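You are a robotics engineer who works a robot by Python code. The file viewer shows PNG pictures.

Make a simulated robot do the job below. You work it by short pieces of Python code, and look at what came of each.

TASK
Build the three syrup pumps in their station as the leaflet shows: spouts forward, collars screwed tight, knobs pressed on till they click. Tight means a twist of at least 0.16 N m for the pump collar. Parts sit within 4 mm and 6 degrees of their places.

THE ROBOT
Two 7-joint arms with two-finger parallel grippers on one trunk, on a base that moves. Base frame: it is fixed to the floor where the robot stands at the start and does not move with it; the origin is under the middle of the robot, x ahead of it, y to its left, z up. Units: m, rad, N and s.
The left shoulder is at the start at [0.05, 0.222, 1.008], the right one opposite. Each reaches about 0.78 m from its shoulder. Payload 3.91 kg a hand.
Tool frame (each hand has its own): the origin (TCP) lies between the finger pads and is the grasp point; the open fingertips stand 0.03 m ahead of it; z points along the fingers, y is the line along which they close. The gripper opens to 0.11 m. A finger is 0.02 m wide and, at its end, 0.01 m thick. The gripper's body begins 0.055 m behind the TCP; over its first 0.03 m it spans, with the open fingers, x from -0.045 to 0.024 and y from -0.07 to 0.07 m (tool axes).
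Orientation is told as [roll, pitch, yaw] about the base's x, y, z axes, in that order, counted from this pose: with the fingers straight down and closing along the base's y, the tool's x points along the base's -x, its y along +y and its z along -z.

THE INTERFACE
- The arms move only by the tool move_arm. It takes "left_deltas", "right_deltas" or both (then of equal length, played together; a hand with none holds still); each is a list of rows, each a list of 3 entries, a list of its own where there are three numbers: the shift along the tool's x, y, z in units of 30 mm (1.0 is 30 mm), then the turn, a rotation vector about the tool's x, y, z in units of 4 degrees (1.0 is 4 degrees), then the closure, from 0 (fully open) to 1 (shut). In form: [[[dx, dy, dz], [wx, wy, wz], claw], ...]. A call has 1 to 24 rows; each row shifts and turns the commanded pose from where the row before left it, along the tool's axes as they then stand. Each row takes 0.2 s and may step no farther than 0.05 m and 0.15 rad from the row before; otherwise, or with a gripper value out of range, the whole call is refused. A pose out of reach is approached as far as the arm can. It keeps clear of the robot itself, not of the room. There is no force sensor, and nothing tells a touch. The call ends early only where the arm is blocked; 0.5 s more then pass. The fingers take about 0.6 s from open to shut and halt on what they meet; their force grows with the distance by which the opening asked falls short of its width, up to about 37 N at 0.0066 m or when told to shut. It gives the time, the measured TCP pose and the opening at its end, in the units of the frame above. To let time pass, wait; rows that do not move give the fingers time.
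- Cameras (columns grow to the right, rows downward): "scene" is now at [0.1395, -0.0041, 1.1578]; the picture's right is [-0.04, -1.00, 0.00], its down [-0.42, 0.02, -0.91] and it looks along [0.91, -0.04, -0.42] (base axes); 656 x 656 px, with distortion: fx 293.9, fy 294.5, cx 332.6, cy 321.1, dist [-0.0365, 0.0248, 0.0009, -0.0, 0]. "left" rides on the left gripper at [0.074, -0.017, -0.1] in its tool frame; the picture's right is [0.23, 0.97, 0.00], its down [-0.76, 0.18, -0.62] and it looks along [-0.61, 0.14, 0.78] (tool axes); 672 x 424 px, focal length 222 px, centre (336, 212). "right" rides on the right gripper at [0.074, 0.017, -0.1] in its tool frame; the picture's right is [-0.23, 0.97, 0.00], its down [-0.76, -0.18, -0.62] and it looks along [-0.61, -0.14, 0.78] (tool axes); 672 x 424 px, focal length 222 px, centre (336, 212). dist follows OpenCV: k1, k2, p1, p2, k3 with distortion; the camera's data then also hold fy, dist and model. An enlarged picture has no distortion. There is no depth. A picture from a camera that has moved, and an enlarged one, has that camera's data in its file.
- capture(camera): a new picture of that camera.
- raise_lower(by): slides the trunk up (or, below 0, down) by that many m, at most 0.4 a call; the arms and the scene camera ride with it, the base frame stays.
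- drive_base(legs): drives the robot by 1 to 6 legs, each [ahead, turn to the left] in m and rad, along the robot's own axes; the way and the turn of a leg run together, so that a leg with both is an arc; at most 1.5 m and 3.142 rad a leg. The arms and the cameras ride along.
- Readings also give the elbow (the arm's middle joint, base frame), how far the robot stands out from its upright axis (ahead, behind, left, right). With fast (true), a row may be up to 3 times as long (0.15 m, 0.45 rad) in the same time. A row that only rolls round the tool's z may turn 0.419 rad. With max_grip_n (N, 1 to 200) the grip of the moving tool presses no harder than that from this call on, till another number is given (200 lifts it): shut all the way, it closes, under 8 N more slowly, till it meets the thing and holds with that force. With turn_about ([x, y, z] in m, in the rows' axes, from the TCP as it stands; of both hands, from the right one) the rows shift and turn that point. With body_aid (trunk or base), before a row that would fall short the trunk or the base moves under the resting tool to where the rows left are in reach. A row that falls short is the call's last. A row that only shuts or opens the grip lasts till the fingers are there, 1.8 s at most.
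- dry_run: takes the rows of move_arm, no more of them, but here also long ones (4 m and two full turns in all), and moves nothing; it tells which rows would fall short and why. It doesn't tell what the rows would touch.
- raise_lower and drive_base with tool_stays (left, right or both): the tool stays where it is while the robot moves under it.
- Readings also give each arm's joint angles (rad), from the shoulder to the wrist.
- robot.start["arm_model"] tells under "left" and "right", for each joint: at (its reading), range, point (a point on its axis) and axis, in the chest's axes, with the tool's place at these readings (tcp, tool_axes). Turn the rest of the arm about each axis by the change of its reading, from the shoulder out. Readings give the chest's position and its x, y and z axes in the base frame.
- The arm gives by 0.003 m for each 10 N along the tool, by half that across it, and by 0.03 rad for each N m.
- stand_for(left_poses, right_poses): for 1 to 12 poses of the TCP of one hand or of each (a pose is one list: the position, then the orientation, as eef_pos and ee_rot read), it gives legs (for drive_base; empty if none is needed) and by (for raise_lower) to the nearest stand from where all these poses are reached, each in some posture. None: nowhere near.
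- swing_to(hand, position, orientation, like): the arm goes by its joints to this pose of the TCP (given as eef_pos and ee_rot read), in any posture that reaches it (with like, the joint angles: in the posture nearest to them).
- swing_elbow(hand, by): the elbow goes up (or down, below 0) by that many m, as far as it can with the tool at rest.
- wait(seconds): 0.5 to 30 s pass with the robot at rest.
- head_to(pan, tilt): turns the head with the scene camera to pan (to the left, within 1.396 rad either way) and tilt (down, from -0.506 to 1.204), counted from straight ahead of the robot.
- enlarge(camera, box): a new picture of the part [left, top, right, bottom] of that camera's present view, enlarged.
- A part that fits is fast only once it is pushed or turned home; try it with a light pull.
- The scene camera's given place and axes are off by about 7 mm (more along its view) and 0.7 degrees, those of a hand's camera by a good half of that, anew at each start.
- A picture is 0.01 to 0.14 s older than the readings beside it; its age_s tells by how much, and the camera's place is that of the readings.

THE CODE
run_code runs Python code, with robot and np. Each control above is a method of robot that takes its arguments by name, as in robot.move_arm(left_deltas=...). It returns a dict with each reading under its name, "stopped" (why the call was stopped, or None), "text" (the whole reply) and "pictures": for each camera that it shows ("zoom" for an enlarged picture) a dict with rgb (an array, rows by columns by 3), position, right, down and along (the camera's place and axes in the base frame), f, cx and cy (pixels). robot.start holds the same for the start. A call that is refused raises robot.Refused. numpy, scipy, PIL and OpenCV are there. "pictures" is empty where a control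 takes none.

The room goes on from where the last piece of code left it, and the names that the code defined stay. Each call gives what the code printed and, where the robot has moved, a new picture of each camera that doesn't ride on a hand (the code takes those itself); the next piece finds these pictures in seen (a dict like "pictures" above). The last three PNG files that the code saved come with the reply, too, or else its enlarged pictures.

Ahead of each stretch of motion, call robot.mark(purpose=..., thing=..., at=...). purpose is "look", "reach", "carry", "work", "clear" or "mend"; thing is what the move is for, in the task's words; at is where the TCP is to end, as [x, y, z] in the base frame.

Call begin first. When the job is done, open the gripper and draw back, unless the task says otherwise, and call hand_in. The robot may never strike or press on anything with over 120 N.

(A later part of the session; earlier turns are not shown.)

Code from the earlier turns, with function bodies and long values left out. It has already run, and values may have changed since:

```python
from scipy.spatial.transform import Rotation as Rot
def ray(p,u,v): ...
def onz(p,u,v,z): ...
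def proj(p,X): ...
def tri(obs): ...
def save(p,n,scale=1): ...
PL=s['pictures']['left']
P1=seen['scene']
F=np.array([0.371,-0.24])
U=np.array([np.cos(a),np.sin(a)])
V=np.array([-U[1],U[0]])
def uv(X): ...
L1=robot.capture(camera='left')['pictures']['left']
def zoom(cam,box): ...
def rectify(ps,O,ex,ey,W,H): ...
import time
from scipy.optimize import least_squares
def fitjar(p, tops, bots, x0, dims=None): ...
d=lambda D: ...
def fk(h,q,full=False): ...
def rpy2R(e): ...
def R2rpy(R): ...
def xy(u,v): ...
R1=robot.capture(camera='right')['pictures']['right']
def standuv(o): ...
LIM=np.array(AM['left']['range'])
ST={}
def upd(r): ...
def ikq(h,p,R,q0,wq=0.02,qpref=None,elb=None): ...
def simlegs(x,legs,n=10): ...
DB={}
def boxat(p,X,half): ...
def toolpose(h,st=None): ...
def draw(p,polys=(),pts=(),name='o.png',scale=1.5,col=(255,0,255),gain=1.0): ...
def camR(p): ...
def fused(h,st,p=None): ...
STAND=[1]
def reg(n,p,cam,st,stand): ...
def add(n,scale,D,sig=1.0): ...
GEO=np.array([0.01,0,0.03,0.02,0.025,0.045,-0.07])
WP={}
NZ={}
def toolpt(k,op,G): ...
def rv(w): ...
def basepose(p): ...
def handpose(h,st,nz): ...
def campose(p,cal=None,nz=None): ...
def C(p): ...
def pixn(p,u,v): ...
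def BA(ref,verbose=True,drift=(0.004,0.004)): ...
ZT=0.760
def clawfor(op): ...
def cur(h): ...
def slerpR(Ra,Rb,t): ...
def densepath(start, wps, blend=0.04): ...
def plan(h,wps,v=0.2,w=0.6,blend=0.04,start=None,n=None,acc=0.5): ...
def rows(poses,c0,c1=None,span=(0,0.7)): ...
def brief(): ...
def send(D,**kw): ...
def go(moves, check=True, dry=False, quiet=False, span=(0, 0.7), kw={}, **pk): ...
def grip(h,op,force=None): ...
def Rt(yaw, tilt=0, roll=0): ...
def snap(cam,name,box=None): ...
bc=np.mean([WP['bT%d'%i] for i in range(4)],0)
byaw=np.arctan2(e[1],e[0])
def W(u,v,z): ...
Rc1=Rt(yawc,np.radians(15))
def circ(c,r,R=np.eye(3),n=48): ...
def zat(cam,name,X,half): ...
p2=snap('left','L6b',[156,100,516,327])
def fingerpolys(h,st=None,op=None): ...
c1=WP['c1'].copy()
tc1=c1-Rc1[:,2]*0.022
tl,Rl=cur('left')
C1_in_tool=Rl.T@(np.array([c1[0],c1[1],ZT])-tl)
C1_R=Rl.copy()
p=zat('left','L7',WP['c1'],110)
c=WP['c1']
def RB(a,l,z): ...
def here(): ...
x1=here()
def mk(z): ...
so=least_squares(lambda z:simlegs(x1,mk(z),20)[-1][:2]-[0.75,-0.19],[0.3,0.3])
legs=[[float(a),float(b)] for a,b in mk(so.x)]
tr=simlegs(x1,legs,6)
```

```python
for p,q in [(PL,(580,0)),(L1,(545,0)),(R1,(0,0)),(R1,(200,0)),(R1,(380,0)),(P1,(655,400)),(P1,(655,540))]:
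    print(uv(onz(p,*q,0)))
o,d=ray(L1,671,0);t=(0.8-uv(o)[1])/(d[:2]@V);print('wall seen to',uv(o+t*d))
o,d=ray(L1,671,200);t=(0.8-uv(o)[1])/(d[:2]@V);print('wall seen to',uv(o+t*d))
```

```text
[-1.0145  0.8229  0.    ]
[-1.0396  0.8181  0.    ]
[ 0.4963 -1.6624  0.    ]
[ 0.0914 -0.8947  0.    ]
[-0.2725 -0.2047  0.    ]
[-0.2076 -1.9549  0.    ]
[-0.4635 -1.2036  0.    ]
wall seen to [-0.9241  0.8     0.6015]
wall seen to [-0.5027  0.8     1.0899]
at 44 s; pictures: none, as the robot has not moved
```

```python
def mk(z): return [[-0.18,-np.pi/2-x1[2]],[0.26,0],[0.46*np.pi/2,np.pi/2],[z[0],0],[z[1],np.radians(60)]]
so=least_squares(lambda z:simlegs(x1,mk(z),20)[-1][:2]-[0.75,-0.19],[0.3,0.3]);legs=[[float(a),float(b)] for a,b in mk(so.x)];print(legs)
r=upd(robot.drive_base(legs=legs));print(r['text']);STAND[0]=2
x=here();print(x[:2],np.degrees(x[2]))
r=upd(robot.head_to(pan=0.45,tilt=0.8))
```

```text
[[-0.18, -1.8366359908605774], [0.26, 0.0], [0.7225663103256524, 1.5707963267948966], [0.26261678488774864, 0.0], [0.4724149087773767, 1.0471975511965976]]
t: 62.1
left_eef_pos: [1.1551, -0.6218, 1.1293]
left_ee_rot: [0.007, -0.256, 0.145]
left_opening: 0.049
left_joint angles: [1.737, 0.871, -1.478, 1.93, 1.52, -1.616, 1.051]
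left_elbow: [0.9206, -0.4122, 1.2626]
right_eef_pos: [1.1386, -1.0129, 1.1957]
right_ee_rot: [0.0, -0.001, 0.146]
right_opening: 0.0858
right_joint angles: [1.937, 0.841, -1.47, 1.923, 1.937, -1.829, 1.145]
right_elbow: [1.0436, -1.2707, 1.3053]
trunk travel left (down, up): [-0.469, 0.013]
robot x, y, heading: [0.7355, -0.8855, 0.15]
stands out: [0.482, 0.293, 0.499, 0.493]
chest position: [0.7346, -0.8839, 1.2275]
chest axes: [[0.989, 0.1479, -0.0001], [-0.1479, 0.989, 0.0], [0.0001, 0.0, 1.0]]
head pan, tilt: [0.148, 0.848]
stopped in leg 5: the robot was blocked (the scanner: something stands in the base's way); the commanded pose is now the measured one
[ 0.6981 -0.2493] 49.49436692696235
at 63 s; pictures: scene
```

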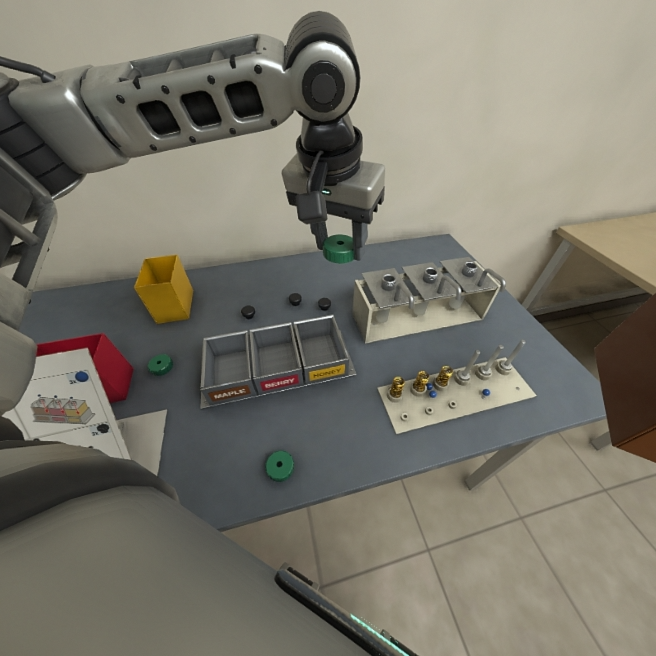

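```python
S8=snap('scene','S8')
save(snap('scene','S8st',[190,280,370,460]),'z1.png',1.6)
save(snap('scene','S8tray',[372,300,542,470]),'z2.png',1.6)
save(snap('scene','S8lid',[348,225,508,385]),'z3.png',1.6)
```

```text
at 63 s; pictures: z1.png, z2.png, z3.png
```

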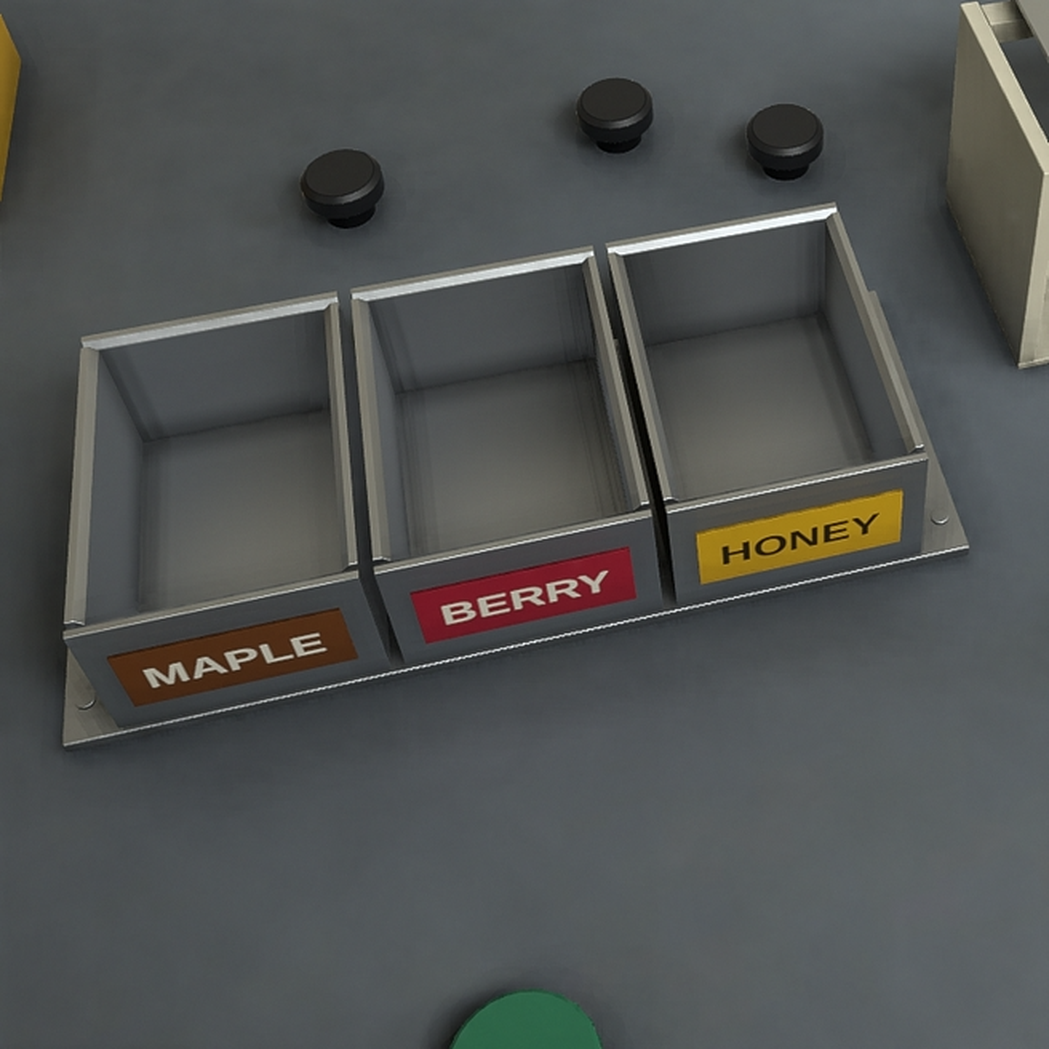

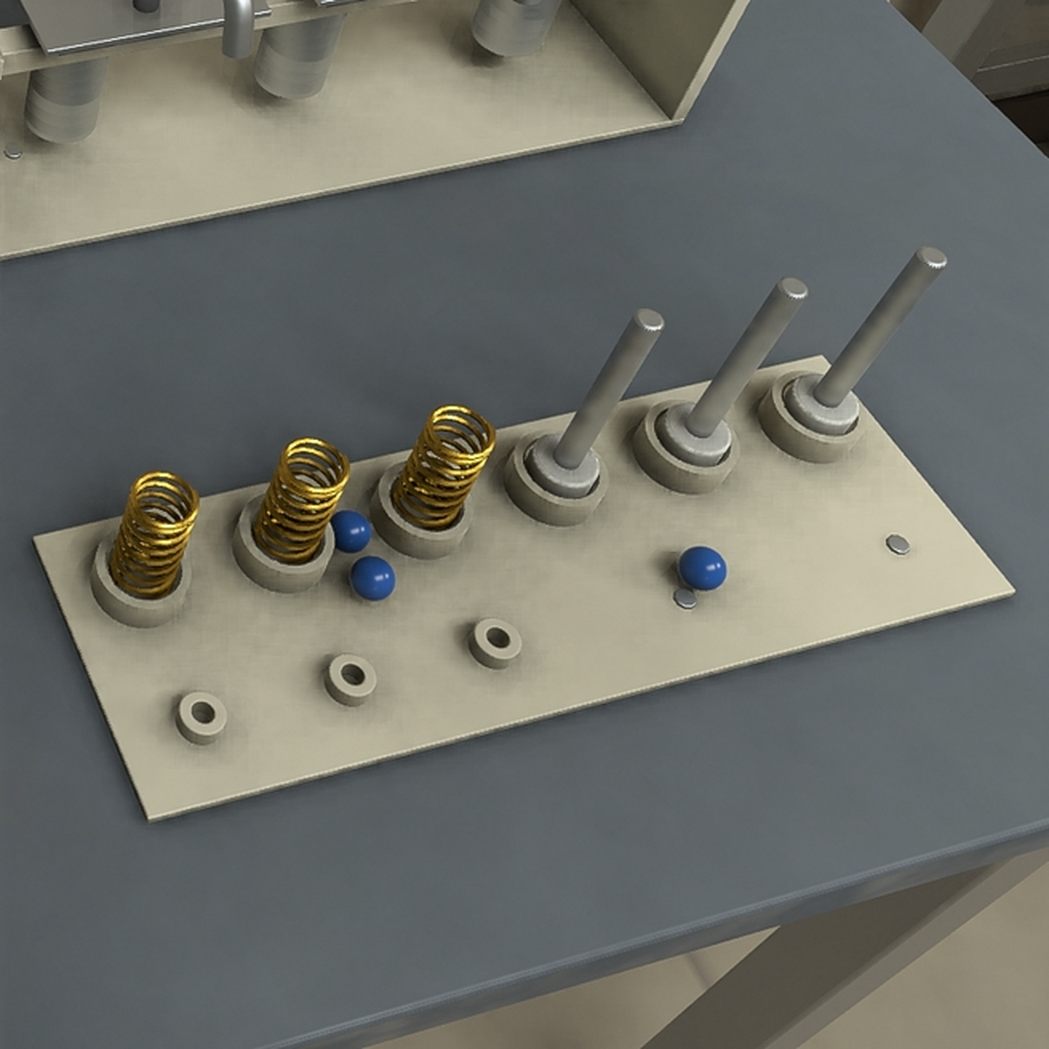

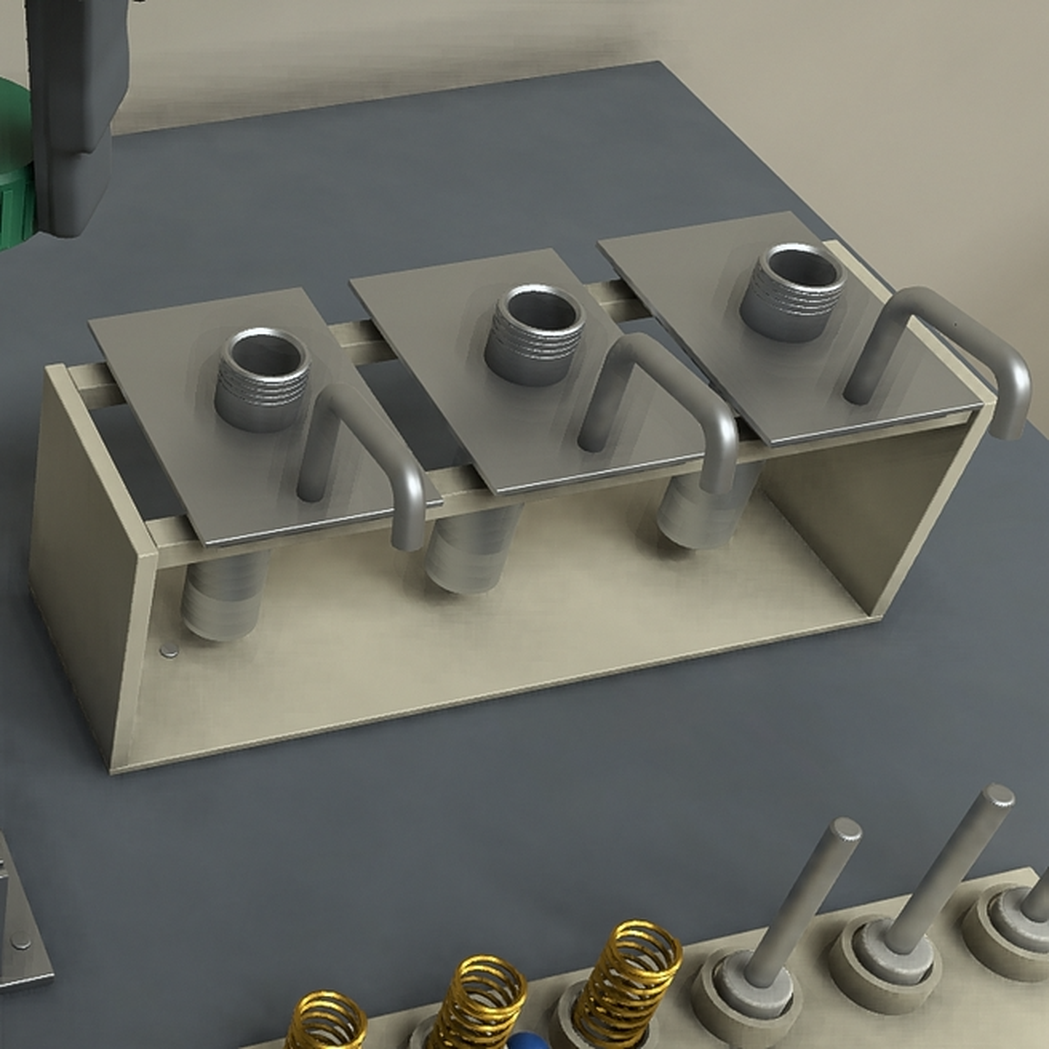

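```python
save(snap('scene','S8y',[90,240,240,390]),'z1.png',1.6)
p=snap('left','L8');draw(p,name='l.png',scale=2,gain=1.2)
p=snap('left','L8a',[0,0,336,212]);draw(p,name='l2.png',scale=2,gain=1.2)
```

```text
at 63 s; pictures: z1.png, l.png, l2.png
```

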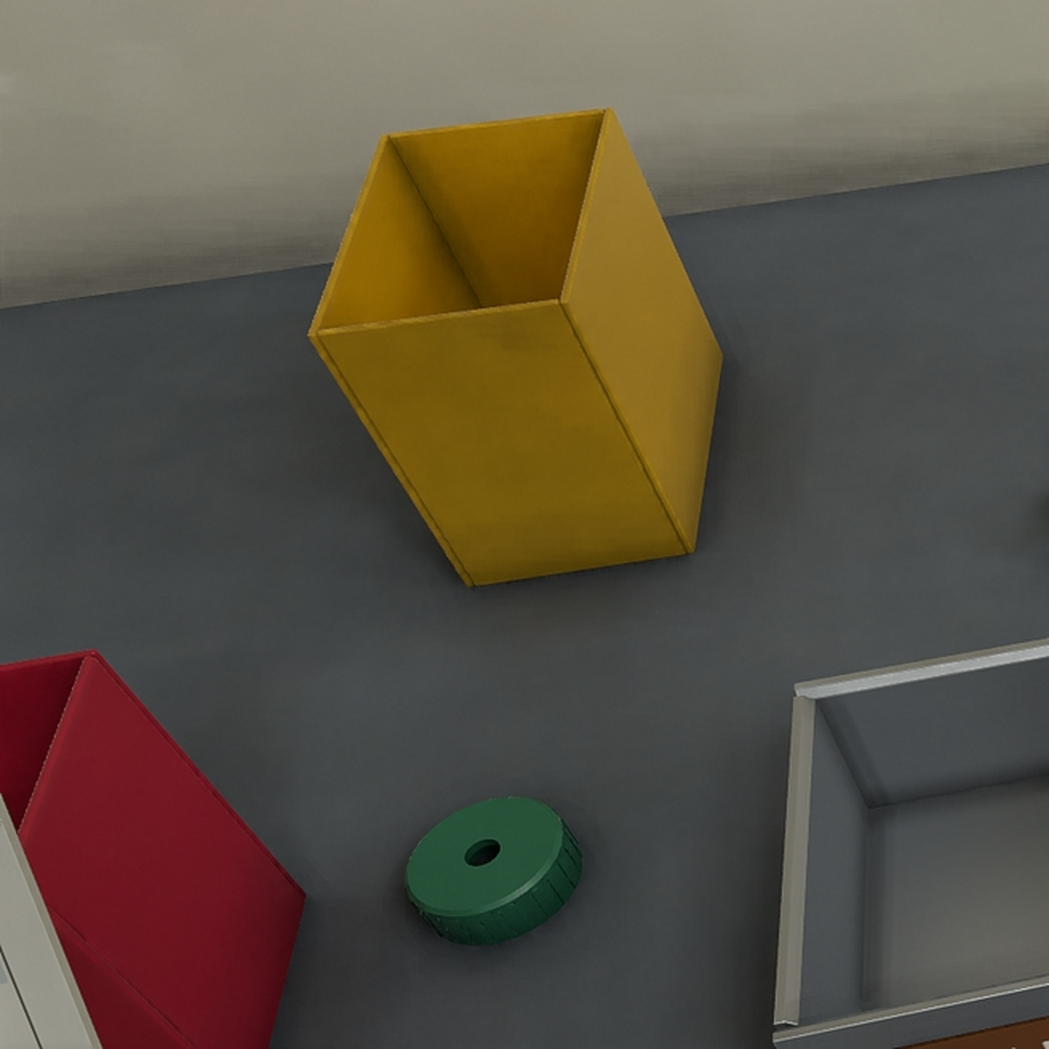

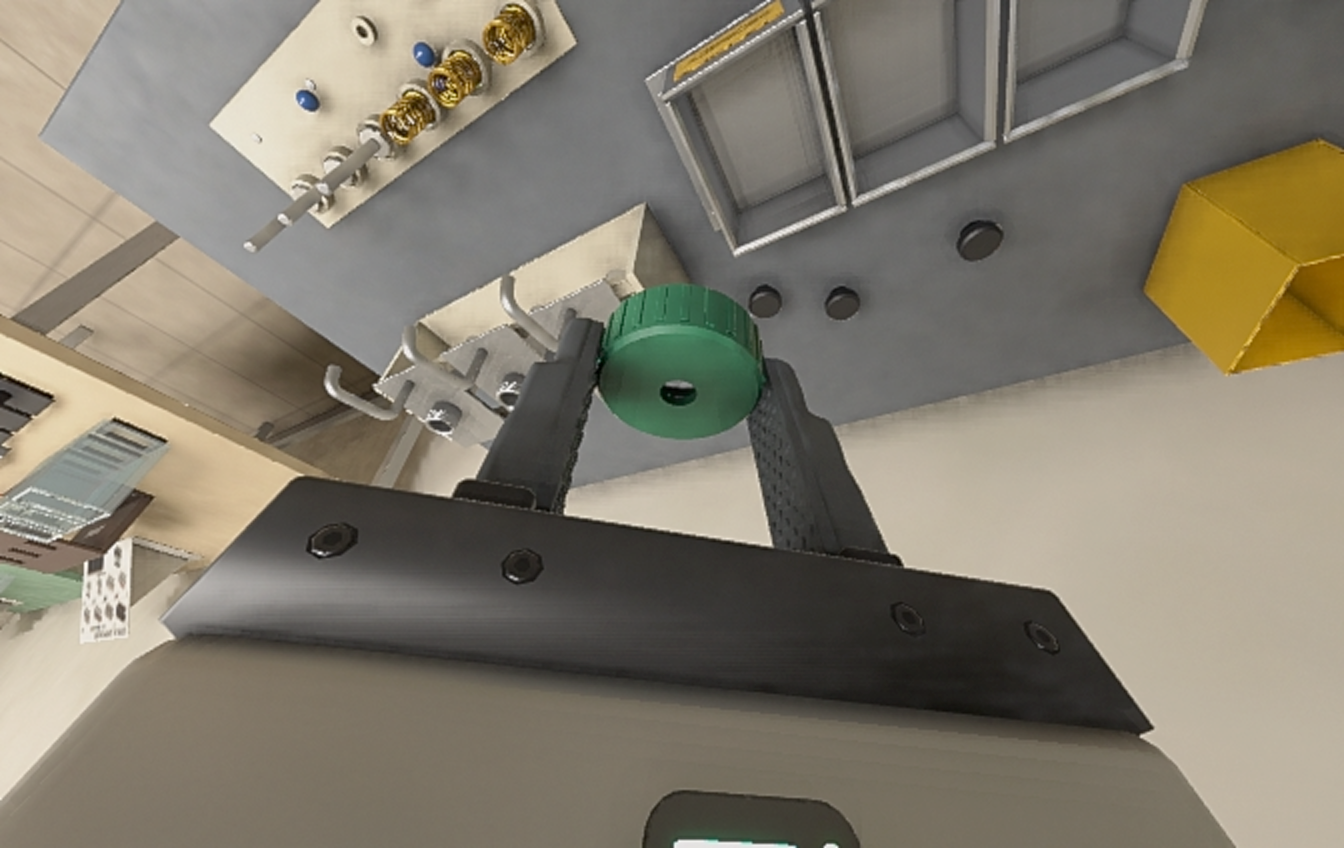

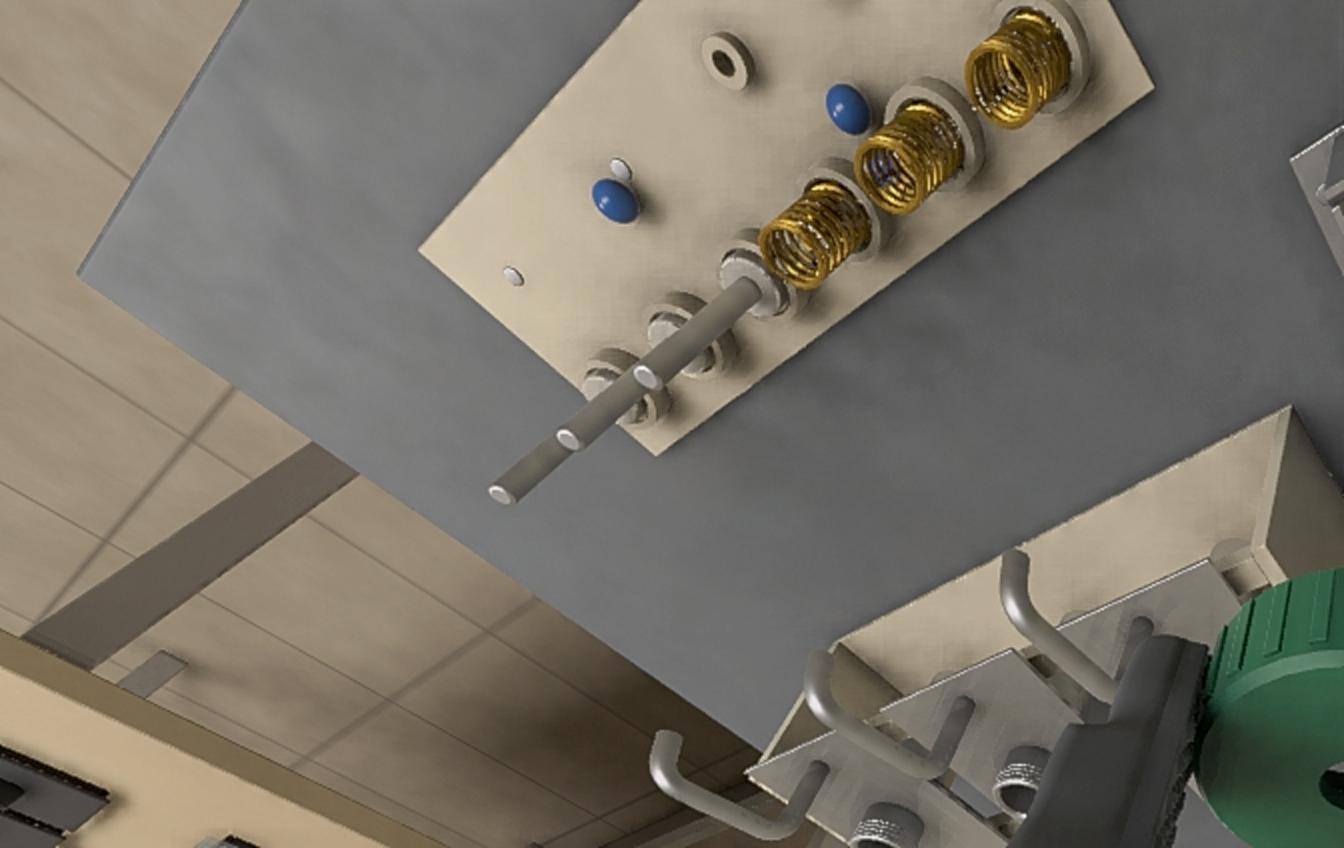

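```python
p=snap('left','L8b',[310,0,672,228]);draw(p,name='l.png',scale=2,gain=1.2)
print(DB['S8st']['rgb'].shape,DB['S8tray']['rgb'].shape,DB['L8b']['rgb'].shape)
```

```text
(656, 656, 3) (656, 656, 3) (424, 672, 3)
at 63 s; pictures: l.png
```

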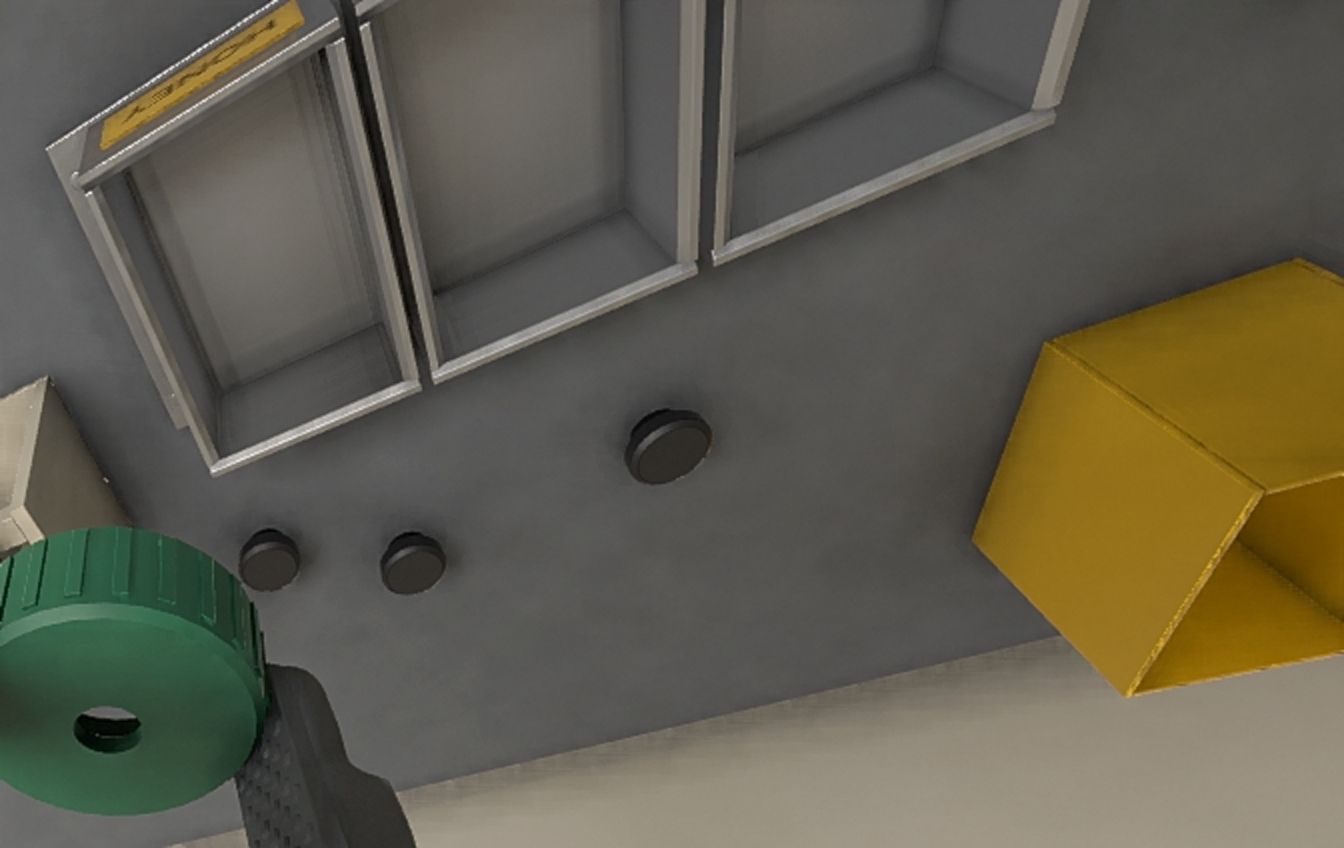

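```python
add('S8st',1.6,dict(b1BL=(82,336),b1BR=(338,292),b1FL=(63,636),b1FR=(359,573),b2BL=(351,289),b2BR=(594,247),b2FL=(374,571),b2FR=(652,511),b3BL=(606,244),b3BR=(836,204),b3FL=(665,509),b3FR=(928,457),plFL=(64,746),plFR=(969,548),scrLF=(87,703),scrRF=(939,518),k1=(342,174),k2=(615,101),k3=(785,127),f1BL=(145,440),f2BL=(400,392),f3BR=(820,314)))
add('L8b',2,dict(b1BL=(1055,122),b1BR=(713,265),b2BL=(697,273),b2BR=(433,384),b3BL=(421,390),b3BR=(212,476),b3FR=(75,178),plFR=(47,149),k1=(672,450),k2=(415,568),k3=(270,565),yB2=(1045,342),yB3=(1297,259),yB1=(973,541),yT2=(1259,491),yT1=(1127,697),f1BL=(935,65),f2BL=(625,210),f3BR=(222,392)))
add('S8y',1.6,dict(yT0=(384,134),yT1=(610,109),yT2=(565,303),yT3=(308,334),yB3=(470,587),yB2=(693,552),yB1=(722,355),c3=(482,852),rT0=(96,651)))
add('S8tray',1.6,dict(trayBL=(33,537),trayFL=(149,820),trayFR=(1015,591),trayBR=(822,355),ballA=(702,568),ballB=(373,578),ballC=(349,531),p1=(649,320),p2=(793,288),p3=(932,257),seat3=(498,637),scr1=(686,597),scr2=(899,544)))
add('L8a',2,dict(trayBL=(1154,89),trayFR=(418,249),trayBR=(656,456),ballA=(615,201),ballB=(847,109),p1=(647,377),p2=(567,439),p3=(501,494),seat3=(723,62),scr1=(621,169),scr2=(513,276),rackFL=(1291,405),l1FL=(1209,560),l2FL=(1013,649),l3FR=(746,773)))
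add('S8lid',1.6,dict(n1=(265,352),n2=(541,309),n3=(800,265),l1BL=(87,320),l1BR=(302,288),l1FL=(205,544),l1FR=(443,502),l2BL=(348,279),l2BR=(552,248),l2FL=(497,492),l3BL=(596,241),l3BR=(793,211),l3FL=(772,444),l3FR=(983,407),rackFL=(110,773),p1=(846,829),p2=(998,796)))
add('S3b',1.5,dict(l1BL=(410,252),l1BR=(445,196),l1FL=(631,292),l2BL=(450,182),b1BL=(311,738),b3BR=(459,443),plFL=(560,946)))
add('Z4',1.5,dict(l1BL=(132,352),l1BR=(186,303),l1FL=(373,397),l2BL=(197,294),l3BL=(257,244),l3BR=(300,204),trayBL=(547,700),trayFR=(864,511),p1=(717,395),p2=(735,364),p3=(751,334),ballA=(780,554),ballB=(694,623),seat3=(767,614),scr2=(810,518)))
t0=time.time();sd=BA(2,drift=(0.01,0.01));print(time.time()-t0)
for k in sd: print(k,WP[k],uv(WP[k]),(sd[k]*1000).round(1))
```

```text
rms 0.7221187934014783 worst [(('L6b', 'left:tip-+'), np.float64(3.5)), (('S3f', 'left:tip-+'), np.float64(2.4)), (('R3f', 'rT0'), np.float64(2.0)), (('L3f', 'k2'), np.float64(1.8)), (('L8b', 'k1'), np.float64(1.7))]
scene [ -5.5375  -0.3349  -4.0533 -10.6977   3.5095  -5.1585] +- [0.9585 1.0497 1.0708 1.6078 1.7321 1.465 ]
left [-1.5157 -2.0551  6.765   6.3396 -3.8289 -4.3879] +- [0.1653 0.4005 0.5558 1.6866 1.3124 1.1935]
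right [ 2.5064 -1.1494 -1.1543  0.7015  4.52   -0.4755] +- [0.1898 0.418  0.5668 1.8551 1.5466 1.462 ]
geo [  9.6073   1.123   29.9014  23.5121  25.3009  46.0665 -64.0397] drift {0: array([ 2.2267,  0.5503, -1.1971]), 1: array([-0.0467,  0.6812, -1.626 ])}
2.027616262435913
b1BL [ 1.0347 -0.3343  0.8296] [0.5634 0.3633 0.8296] [1.  1.3 1.1]
b1BR [ 1.1094 -0.4007  0.8301] [0.6633 0.362  0.8301] [1.2 2.1 2.6]
b2BL [ 1.1138 -0.4035  0.8297] [0.6685 0.3627 0.8297] [1.2 2.1 2.7]
b2BR [ 1.1896 -0.4685  0.8281] [0.7684 0.3632 0.8281] [1.9 2.2 3.5]
b3BL [ 1.1938 -0.4716  0.8281] [0.7736 0.3637 0.8281] [2.  2.2 3.5]
b3BR [ 1.2673 -0.5385  0.8297] [0.8729 0.3612 0.8297] [1.3 1.  1.4]
b3FR [ 1.1756 -0.6433  0.8318] [0.8722 0.222  0.8318] [1.3 0.9 2.4]
bB2 [0.6256 0.0055 0.7591] [0.0317 0.3523 0.7591] [1.9 2.1 2.1]
bB3 [0.6774 0.0717 0.7606] [0.0275 0.4362 0.7606] [2.1 2.1 2.3]
bT0 [ 0.7761 -0.0054  0.8881] [0.1526 0.4426 0.8881] [2.  2.  1.7]
bT1 [ 0.723  -0.0721  0.8896] [0.1561 0.3574 0.8896] [1.7 2.  1.3]
bT2 [0.6254 0.0054 0.8883] [0.0316 0.3521 0.8883] [1.7 2.1 1.1]
bT3 [0.6782 0.0724 0.8872] [0.0277 0.4373 0.8872] [1.8 2.1 1.3]
ballA [ 1.3091 -0.9204  0.7733] [1.1546 0.0999 0.7733] [1.5 1.2 1.8]
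ballB [ 1.2378 -0.8241  0.7728] [1.0376 0.126  0.7728] [1.2 0.9 1.7]
c1 [ 0.919  -0.0389  0.7781] [0.2825 0.5108 0.7781] [1.7 1.8 1.3]
c2 [ 0.937  -0.6469  0.7781] [0.6942 0.063  0.7781] [2.7 2.7 2.4]
c3 [ 0.9437 -0.2603  0.7789] [0.4461 0.3596 0.7789] [1.2 1.4 1. ]
f1BL [ 1.0354 -0.3448  0.7691] [0.5708 0.3558 0.7691] [1.1 2.1 2.4]
f2BL [ 1.1154 -0.4137  0.7684] [0.6764 0.3561 0.7684] [1.3 2.1 3.1]
f3BR [ 1.2553 -0.5379  0.769 ] [0.8635 0.3538 0.769 ] [2.7 2.  4.3]
k1 [ 1.1869 -0.3092  0.7837] [0.662  0.4819 0.7837] [1.2 1.3 1.2]
k2 [ 1.3011 -0.3822  0.7832] [0.7961 0.5015 0.7832] [1.4 1.2 1.3]
k3 [ 1.334  -0.4628  0.7829] [0.8737 0.4621 0.7829] [1.4 1.1 1.4]
l1BL [ 1.3779 -0.5482  0.8932] [0.9628 0.4263 0.8932] [1.5 1.  1.2]
l1BR [ 1.4455 -0.6073  0.8933] [1.0527 0.4259 0.8933] [1.6 1.  1.3]
l1FL [ 1.292  -0.6461  0.8937] [0.962  0.2961 0.8937] [1.2 0.8 1.2]
l2BL [ 1.4614 -0.6199  0.8935] [1.073  0.4268 0.8935] [1.7 1.  1.3]
l2FL [ 1.3778 -0.7177  0.8913] [1.0737 0.2981 0.8913] [2.8 0.9 2.6]
l3BL [ 1.5438 -0.6922  0.8931] [1.1825 0.426  0.8931] [2.2 1.1 1.5]
l3BR [ 1.6134 -0.7519  0.8929] [1.2743 0.4265 0.8929] [2.5 1.2 1.6]
l3FR [ 1.5265 -0.8488  0.8922] [1.272  0.2964 0.8922] [3.5 1.2 2.5]
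n1 [ 1.369  -0.6259  0.9186] [1.007  0.3617 0.9186] [1.4 0.9 1.2]
n2 [ 1.4525 -0.6979  0.9177] [1.1173 0.362  0.9177] [1.7 1.  1.3]
n3 [ 1.5349 -0.7694  0.9179] [1.2263 0.3619 0.9179] [2.  1.1 1.4]
p1 [ 1.3177 -0.8648  0.8688] [1.1247 0.1475 0.8688] [1.4 0.9 1.5]
p2 [ 1.3588 -0.9014  0.8696] [1.1796 0.1468 0.8696] [1.5 1.1 1.5]
p3 [ 1.4012 -0.938   0.8695] [1.2357 0.1469 0.8695] [1.8 1.3 1.6]
plFL [ 0.9272 -0.4279  0.7642] [0.5434 0.2222 0.7642] [1.1 1.2 1.4]
plFR [ 1.1911 -0.6566  0.7632] [0.8926 0.222  0.7632] [1.5 0.9 2.8]
rB2 [ 0.7525 -0.1911  0.7583] [0.2564 0.2867 0.7583] [1.8 1.9 2. ]
rB3 [ 0.8076 -0.1267  0.759 ] [0.2558 0.3715 0.759 ] [2.  1.9 2.2]
rT0 [ 0.9014 -0.2082  0.8885] [0.3801 0.3713 0.8885] [1.2 1.6 1. ]
rT1 [ 0.8471 -0.2724  0.8888] [0.3811 0.2872 0.8888] [1.4 1.7 1.2]
rT2 [ 0.7529 -0.1901  0.8884] [0.2559 0.2878 0.8884] [1.8 1.9 1.5]
rT3 [ 0.8099 -0.1267  0.8855] [0.2575 0.373  0.8855] [2.3 1.9 2.1]
rackFL [ 1.2861 -0.6251  0.7616] [0.9438 0.308  0.7616] [2.5 1.2 3.7]
scr1 [ 1.2996 -0.92    0.7655] [1.1471 0.0941 0.7655] [1.6 1.2 2.2]
scr2 [ 1.367  -0.979   0.7658] [1.2367 0.0935 0.7658] [1.7 1.4 1.9]
scrLB [ 1.0164 -0.3374  0.7656] [0.5516 0.3489 0.7656] [2.6 2.4 3. ]
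scrLF [ 0.9436 -0.4214  0.7657] [0.5516 0.2378 0.7657] [1.1 1.2 1.3]
seat3 [ 1.2404 -0.8687  0.7729] [1.0688 0.094  0.7729] [1.2 1.  1.7]
trayBL [ 1.1894 -0.7137  0.7623] [0.9287 0.1778 0.7623] [1.1 0.8 1.6]
trayBR [ 1.444  -0.9362  0.7641] [1.2668 0.1763 0.7641] [2.7 1.5 2.8]
trayFL [ 1.116  -0.7965  0.7645] [0.9275 0.0671 0.7645] [1.  0.9 1.5]
trayFR [ 1.3712 -1.0179  0.7649] [1.2653 0.0669 0.7649] [1.8 1.5 1.9]
yB0 [ 1.1013 -0.0283  0.7612] [0.4134 0.6382 0.7612] [2.8 1.9 2. ]
yB1 [ 1.1675 -0.0833  0.759 ] [0.4994 0.6399 0.759 ] [2.1 4.9 3.8]
yB2 [ 1.0832 -0.1757  0.7581] [0.4962 0.5149 0.7581] [1.4 3.3 2.9]
yB3 [ 1.0203 -0.1216  0.76  ] [0.4132 0.5146 0.76  ] [1.3 1.6 1.1]
yT0 [ 1.1039 -0.0293  0.8895] [0.4161 0.6391 0.8895] [1.4 1.8 1.2]
yT1 [ 1.1655 -0.0859  0.8892] [0.4996 0.6367 0.8892] [1.3 1.7 1.1]
yT2 [ 1.0815 -0.1787  0.8892] [0.4969 0.5115 0.8892] [1.1 1.5 1. ]
yT3 [ 1.0193 -0.122   0.8902] [0.4128 0.5136 0.8902] [1.3 1.7 1.1]
at 63 s; pictures: none, as the robot has not moved
```

```python
A0=np.radians(-40.9)
def TY(deg,tilt=0,roll=0): return Rt(A0+np.radians(deg),np.radians(tilt),np.radians(roll))
# has the collar slipped?
t7,R7=handpose('left',DB['L7']['st'],NZ);hole_tool=R7.T@(WP['c1']-t7);t8,R8=handpose('left',DB['L8b']['st'],NZ)
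print(hole_tool,proj(C('L8b'),t8+R8@hole_tool)*2,'seen (108,729)')
Rp=C1_R.copy();Rp=rv([0,0,A0+np.radians(62)-R2rpy(C1_R)[2]])@C1_R
c1new=W(0.80,0.085,ZT-0.0003);tp=c1new-Rp@C1_in_tool
robot.mark(purpose='carry',thing='pump collar',at=tp.tolist())
r=go({'left':([(tp+[0,0,0.12],Rp),(tp+[0,0,0.012],Rp)],None)},blend=0.06,quiet=True)
r=go({'left':([(tp,Rp)],None)},v=0.04)
```

```text
[-0.0008  0.0006  0.0151] [[111.4921 732.1893]] seen (108,729)
left [ 1.0272 -0.7009  0.7938] uv [0.7977 0.0813] rpy [ -0.11 -14.95  21.44] op 0.049 elbow [0.57  0.199 1.097] q [1.038, 0.66, -1.941, 2.021, 0.571, -1.269, 1.906]
right [ 1.1386 -1.0128  1.1957] uv [ 1.0861 -0.0816] rpy [-0.03 -0.08  8.36] op 0.0858 elbow [ 1.183 -0.339  1.305] q [1.937, 0.841, -1.47, 1.923, 1.937, -1.829, 1.145]
t 67.0 chest [0.7346, -0.8839, 1.2271] stopped None
at 67 s; pictures: scene
```

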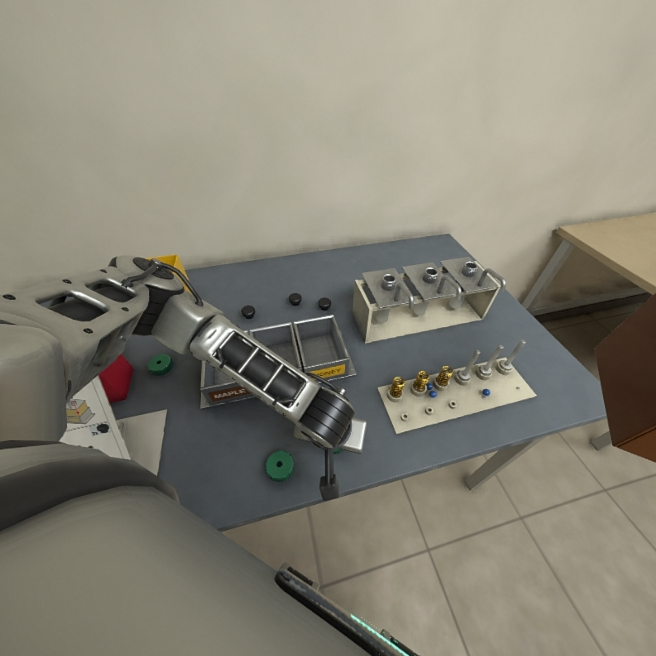

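```python
def chest(st=None):
    st=ST if st is None else st
    Cx=np.array(st['chest axes'],float).T;Uu,_,Vv=np.linalg.svd(Cx);return np.array(st['chest position'],float),Uu@Vv
def simarm(h,poses,q0=None,ch=None,sub=4,Wt=None):
    q=np.array(ST[h+'_joint angles'] if q0 is None else q0,float);c,Cx=chest() if ch is None else ch;out=[]
    Wi=np.ones(7) if Wt is None else 1/np.array(Wt)
    for i in range(len(poses)-1):
        for k in range(1,sub+1):
            pt=Cx.T@(poses[i][0]+(poses[i+1][0]-poses[i][0])*k/sub-c);Rq=Cx.T@slerpR(poses[i][1],poses[i+1][1],k/sub)
            for it in range(3):
                p,R,pts,ax=fk(h,q,True)
                e=np.r_[pt-p,Rot.from_matrix(Rq@R.T).as_rotvec()*0.3]
                J=np.r_[np.cross(ax,p-pts).T,ax.T*0.3];w=Wi.copy()
                for _ in range(3):
                    dq=w*(J.T@np.linalg.solve((J*w)@J.T+1e-5*np.eye(6),e))
                    bad=(q+dq<LIM[:,0])|(q+dq>LIM[:,1])
                    if not (bad&(w>0)).any(): break
                    w[bad]=0
                q=np.clip(q+dq,LIM[:,0],LIM[:,1])
        p,R,pts,ax=fk(h,q,True);out.append((q.copy(),c+pts@Cx.T,np.linalg.norm(p-pt)))
    return out
def test(h,q0,wps,st,qend):
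    ch=chest(st);p,R=fk(h,q0);ps=plan(h,wps,start=(ch[0]+ch[1]@p,ch[1]@R),blend=0.05)
    o=simarm(h,ps,q0,ch);print(o[-1][0].round(3),'\n',np.array(qend),uv(o[-1][1][3]))
test('left',[1.737,0.871,-1.478,1.93,1.52,-1.616,1.051],[(tp+[0,0,0.12],Rp),(tp,Rp)],ST,ST['left_joint angles'])
test('left',[1.864,0.529,-1.34,1.143,1.656,-2.007,0.663],[(tc1+[0,0,0.2]-Rc1[:,2]*0.05,Rc1),(tc1-Rc1[:,2]*0.07,Rc1)],DB['L6']['st'],[1.248,0.483,-1.669,1.237,1.192,-1.045,0.723])
test('right',[1.78,0.691,-1.421,1.873,1.815,-1.789,1.222],[([bc[0],bc[1],1.13],Rt(byaw)),([bc[0],bc[1],0.985],None)],DB['L6']['st'],[1.527,-0.023,-1.702,1.527,1.534,-1.435,1.775])
```

```text
[ 1.046  0.656 -1.954  2.018  0.568 -1.26   1.909] 
 [ 1.038  0.66  -1.941  2.021  0.571 -1.269  1.906] [0.5702 0.2021 1.0967]
[ 1.201  0.483 -1.585  1.228  1.144 -1.083  0.697] 
 [ 1.248  0.483 -1.669  1.237  1.192 -1.045  0.723] [-0.0395  0.6208  1.1297]
[ 1.545 -0.037 -1.719  1.512  1.554 -1.422  1.778] 
 [ 1.527 -0.023 -1.702  1.527  1.534 -1.435  1.775] [0.1424 0.1166 1.2181]
at 67 s; pictures: none, as the robot has not moved
```

```python
def boxpts(u0,u1,v0,v1,z0,z1,st=0.01):
    g=[np.linspace(a,b,max(2,int((b-a)/st)+1)) for a,b in((u0,u1),(v0,v1),(z0,z1))]
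    P=np.stack(np.meshgrid(*g,indexing='ij'),-1).reshape(-1,3)
    m=np.isclose(P[:,0],u0)|np.isclose(P[:,0],u1)|np.isclose(P[:,1],v0)|np.isclose(P[:,1],v1)|np.isclose(P[:,2],z1)
    P=P[m];return np.c_[F+P[:,:1]*U+P[:,1:2]*V,P[:,2]]
OB={}
OB['leaflet']=np.array([W(u,0.052+0.15*t,0.76+0.265*t) for u in np.linspace(0.055,0.485,44) for t in np.linspace(0,1,30)])
OB['station']=boxpts(0.563,0.873,0.222,0.363,0.76,0.83)
OB['rack']=boxpts(0.944,1.29,0.30,0.425,0.76,0.893,0.015)
OB['red']=boxpts(0.256,0.381,0.287,0.372,0.76,0.889)
OB['yellow']=boxpts(0.413,0.50,0.512,0.639,0.76,0.889)
def segd(P,a,b):
    d=b-a;t=np.clip((P-a)@d/(d@d+1e-12),0,1);return np.linalg.norm(P-a-t[:,None]*d,axis=1).min()
def boxd(P,t,R,lo,hi):
    Q=(P-t)@R;return np.linalg.norm(np.maximum(0,np.maximum(np.array(lo)-Q,Q-np.array(hi))),axis=1).min()
def clear(h,poses,q0=None,ch=None,skip=(),show=True):
    o=simarm(h,poses,q0,ch);best={};sy=-1 if h=='left' else 1
    for i,((q,pts,err),(t,R)) in enumerate(zip(o,poses[1:])):
        for n,P in OB.items():
            if n in skip: continue
            ds={'upper':segd(P,pts[1],pts[3])-0.06,'elbow':segd(P,pts[3],pts[3])-0.075,'fore':segd(P,pts[3],pts[5])-0.05,
                'wrist':segd(P,pts[5],t-R[:,2]*0.13)-0.055,'body':boxd(P,t,R,[-0.045,-0.075,-0.115],[0.026,0.075,-0.055]),
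                'cam':segd(P,t+R@[0.083,0.019*sy,-0.11],t+R@[0.085,0.019*sy,-0.17])-0.03}
            k=min(ds,key=ds.get)
            if n not in best or ds[k]<best[n][0]: best[n]=(round(ds[k],3),k,i+1)
    Q=np.array([x[0] for x in o]);mg=np.minimum(Q-LIM[:,0],LIM[:,1]-Q).min(0)
    if show: print(h,'N',len(o),'maxerr',round(max(x[2] for x in o),4),'q',Q[-1].round(2),'margin',mg.round(2),'elbow',uv(o[-1][1][3]).round(3),{k:(float(v[0]),)+v[1:] for k,v in best.items() if v[0]<0.08})
    return Q[-1]
ywall=(WP['yT2']+WP['yT1'])/2;e=WP['yT1']+WP['yT0']-WP['yT2']-WP['yT3'];yyaw=np.arctan2(e[1],e[0]);ey=np.array([np.cos(yyaw),np.sin(yyaw),0]);eyl=np.array([-ey[1],ey[0],0])
print(np.degrees(yyaw-A0))
Ry=Rt(yyaw,np.radians(28));ty=ywall+eyl*0.0015-ey*0.012;ty[2]=0.882
tl,Rl=cur('left')
wps=[(tl+[0,0,0.10],None),(W(0.66,0.27,1.02),TY(75,20)),(ty+[0,0,0.08]-ey*0.04,Ry),(ty,Ry)]
qy=clear('left',plan('left',wps,blend=0.06))
```

```text
88.63306585484368
left N 22 maxerr 0.0 q [ 1.18  1.07 -1.71  0.6   1.76 -0.67  0.24] margin [1.43 0.99 0.63 0.14 1.1  0.58 1.1 ] elbow [0.465 0.209 1.163] {'leaflet': (0.036, 'elbow', 1), 'yellow': (0.029, 'body', 22)}
at 67 s; pictures: none, as the robot has not moved
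```

```python
robot.mark(purpose='clear',thing='pump collar',at=(tl+[0,0,0.1]).tolist())
r=grip('left',0.07)
robot.mark(purpose='reach',thing='yellow jar',at=ty.tolist())
pre=ty+[0,0,0.065]-ey*0.03
r=go({'left':([(tl+[0,0,0.10],None),(W(0.66,0.27,1.02),TY(75,20)),(pre,Ry)],0.035)},blend=0.06,span=(0.3,0.8))
p=snap('left','L9');draw(C(p),[[WP['yT%d'%i] for i in(0,1,2,3,0)]]+fingerpolys('left'),name='l.png',scale=2,gain=1.2)
```

```text
left opening 0.0701
left [ 1.0938 -0.1621  0.9494] uv [0.4953 0.5322] rpy [ -0.35 -28.    47.65] op 0.0356 elbow [0.399 0.182 1.206] q [1.356, 1.335, -1.71, 1.059, 1.457, -0.799, 0.52]
right [ 1.1383 -1.0126  1.1955] uv [ 1.0858 -0.0815] rpy [-0.03 -0.09  8.38] op 0.0858 elbow [ 1.188 -0.341  1.306] q [1.934, 0.843, -1.471, 1.927, 1.934, -1.826, 1.145]
t 71.9 chest [0.7344, -0.8832, 1.2284] stopped None
at 72 s; pictures: scene, l.png
```

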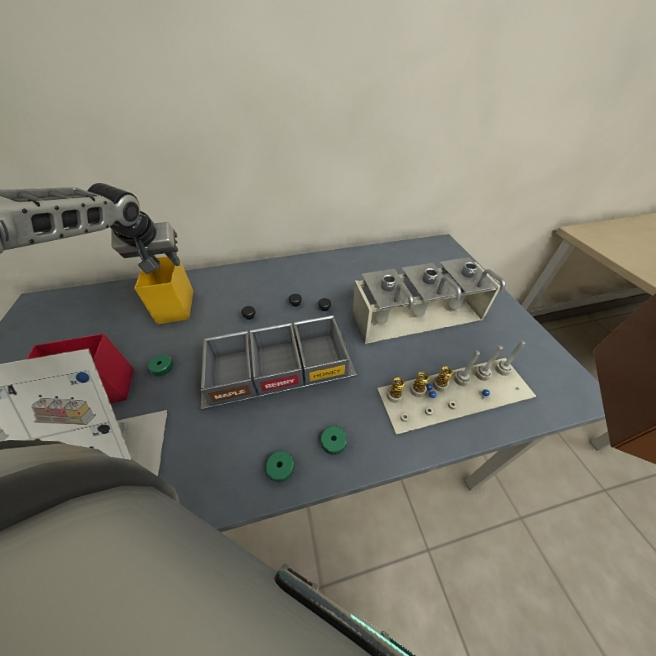

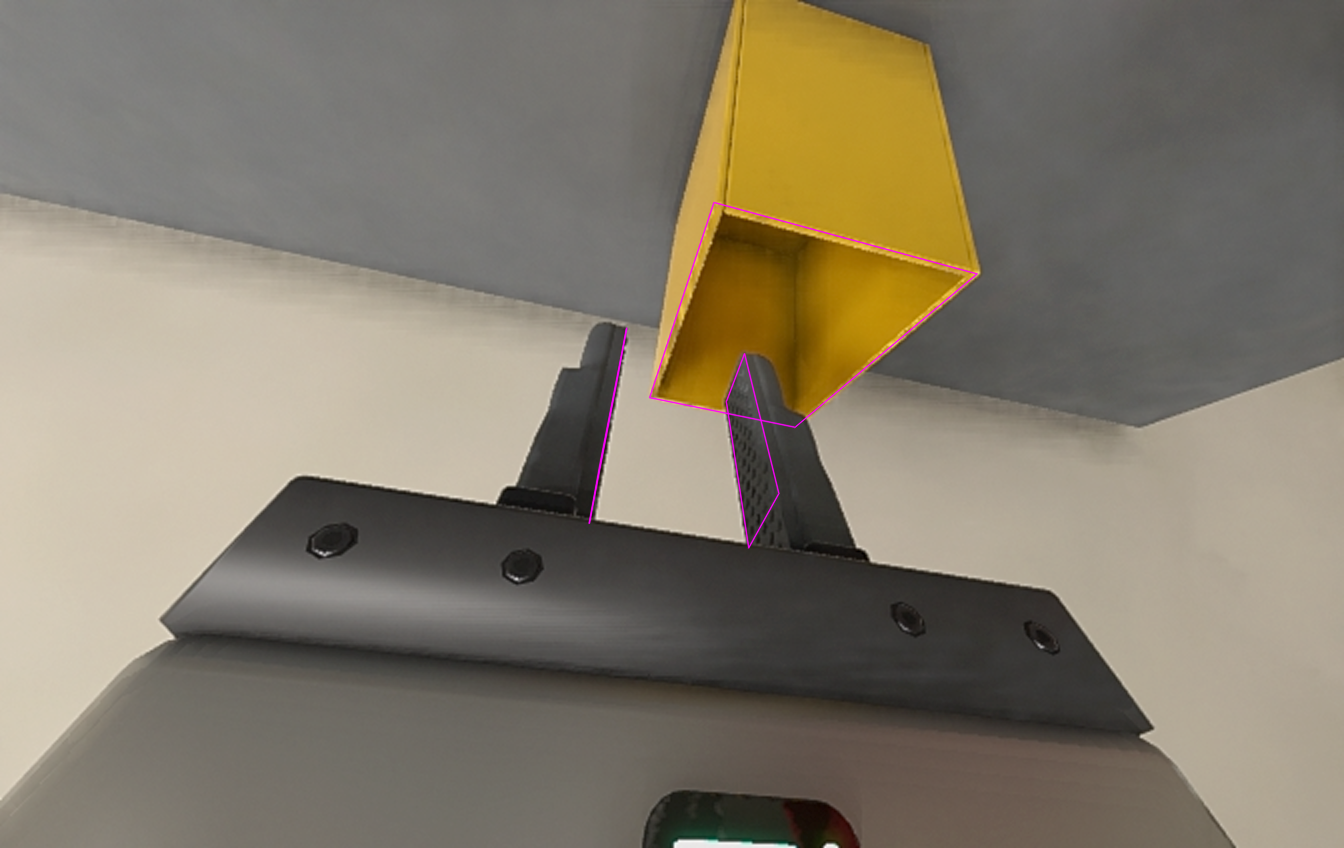

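```python
ty[2]=0.879
clear('left',plan('left',[(ty,Ry)]))
r=go({'left':([(ty,Ry)],0.02)},v=0.12,quiet=True)
r=grip('left',0,force=200);brief()
tl,Rl=cur('left')
yc=np.mean([WP['yT%d'%i] for i in range(4)],0);yc[2]=ZT
RJ=rv([0,0,yyaw]);YJ=(Rl.T@(yc-tl),Rl.T@RJ);print(YJ)
e=(WP['b3BR']-WP['b1BL'])+(WP['plFR']-WP['plFL']);SA=np.arctan2(e[1],e[0]);print('station yaw',np.degrees(SA-A0))
SU=np.array([np.cos(SA),np.sin(SA),0]);SV=np.array([-SU[1],SU[0],0]);EZ=np.array([0,0,1.])
SC=(WP['b1BL']+WP['b3BR'])/2-SV*0.070;SC[2]=0;print(uv(SC))
BAY=[SC+SU*0.105*i for i in(-1,0,1)];RS=rv([0,0,SA+np.pi/2])
def toolfor(J,pos,Robj): R=Robj@J[1].T;return np.array(pos)-R@J[0],R
p=snap('left','L10');draw(C(p),[[WP['yT%d'%i] for i in(0,1,2,3,0)]]+fingerpolys('left'),name='l.png',scale=2,gain=1.2)
tb3,Rb3=toolfor(YJ,BAY[2]+EZ*0.842,RS)
wps=[(tl+[0,0,0.115]-ey*0.02,None),(tb3+[0,0,0.035],Rb3),(tb3,Rb3)]
clear('left',plan('left',wps,blend=0.05)+plan('left',[(tb3-EZ*0.076,Rb3)],start=(tb3,Rb3))[1:],skip=['yellow'])
```

```text
left N 4 maxerr 0.0 q [ 1.15  1.06 -1.66  0.59  1.74 -0.67  0.23] margin [1.63 1.26 0.85 0.55 1.13 1.23 2.5 ] elbow [0.465 0.209 1.16 ] {'leaflet': (0.06, 'elbow', 4), 'yellow': (0.026, 'body', 4)}
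left opening 0.0026
left [ 1.1147 -0.1404  0.877 ] uv [0.4969 0.5622] rpy [  0.39 -28.1   47.85] op 0.0026 elbow [0.469 0.209 1.158] q [1.133, 1.059, -1.639, 0.586, 1.707, -0.667, 0.25]
right [ 1.1384 -1.0125  1.1955] uv [ 1.0858 -0.0814] rpy [-0.03 -0.09  8.38] op 0.0858 elbow [ 1.188 -0.341  1.306] q [1.934, 0.843, -1.471, 1.927, 1.934, -1.826, 1.145]
t 74.4 chest [0.7344, -0.8831, 1.2284] stopped None
(array([0.0444, 0.0401, 0.1092]), array([[-0.8821, -0.0018, -0.4711],
       [-0.0053,  1.    ,  0.0061],
       [ 0.4711,  0.0079, -0.8821]]))
station yaw -0.18709649664787573
[0.7179 0.2922 0.    ]
left N 22 maxerr 0.0 q [ 1.29  0.62 -1.77  1.6   0.82 -1.36  1.9 ] margin [1.48 1.02 0.8  0.6  1.19 0.47 1.11] elbow [0.597 0.221 1.154] {'leaflet': (0.064, 'elbow', 1), 'rack': (0.055, 'body', 22)}
at 74 s; pictures: scene, l.png
```

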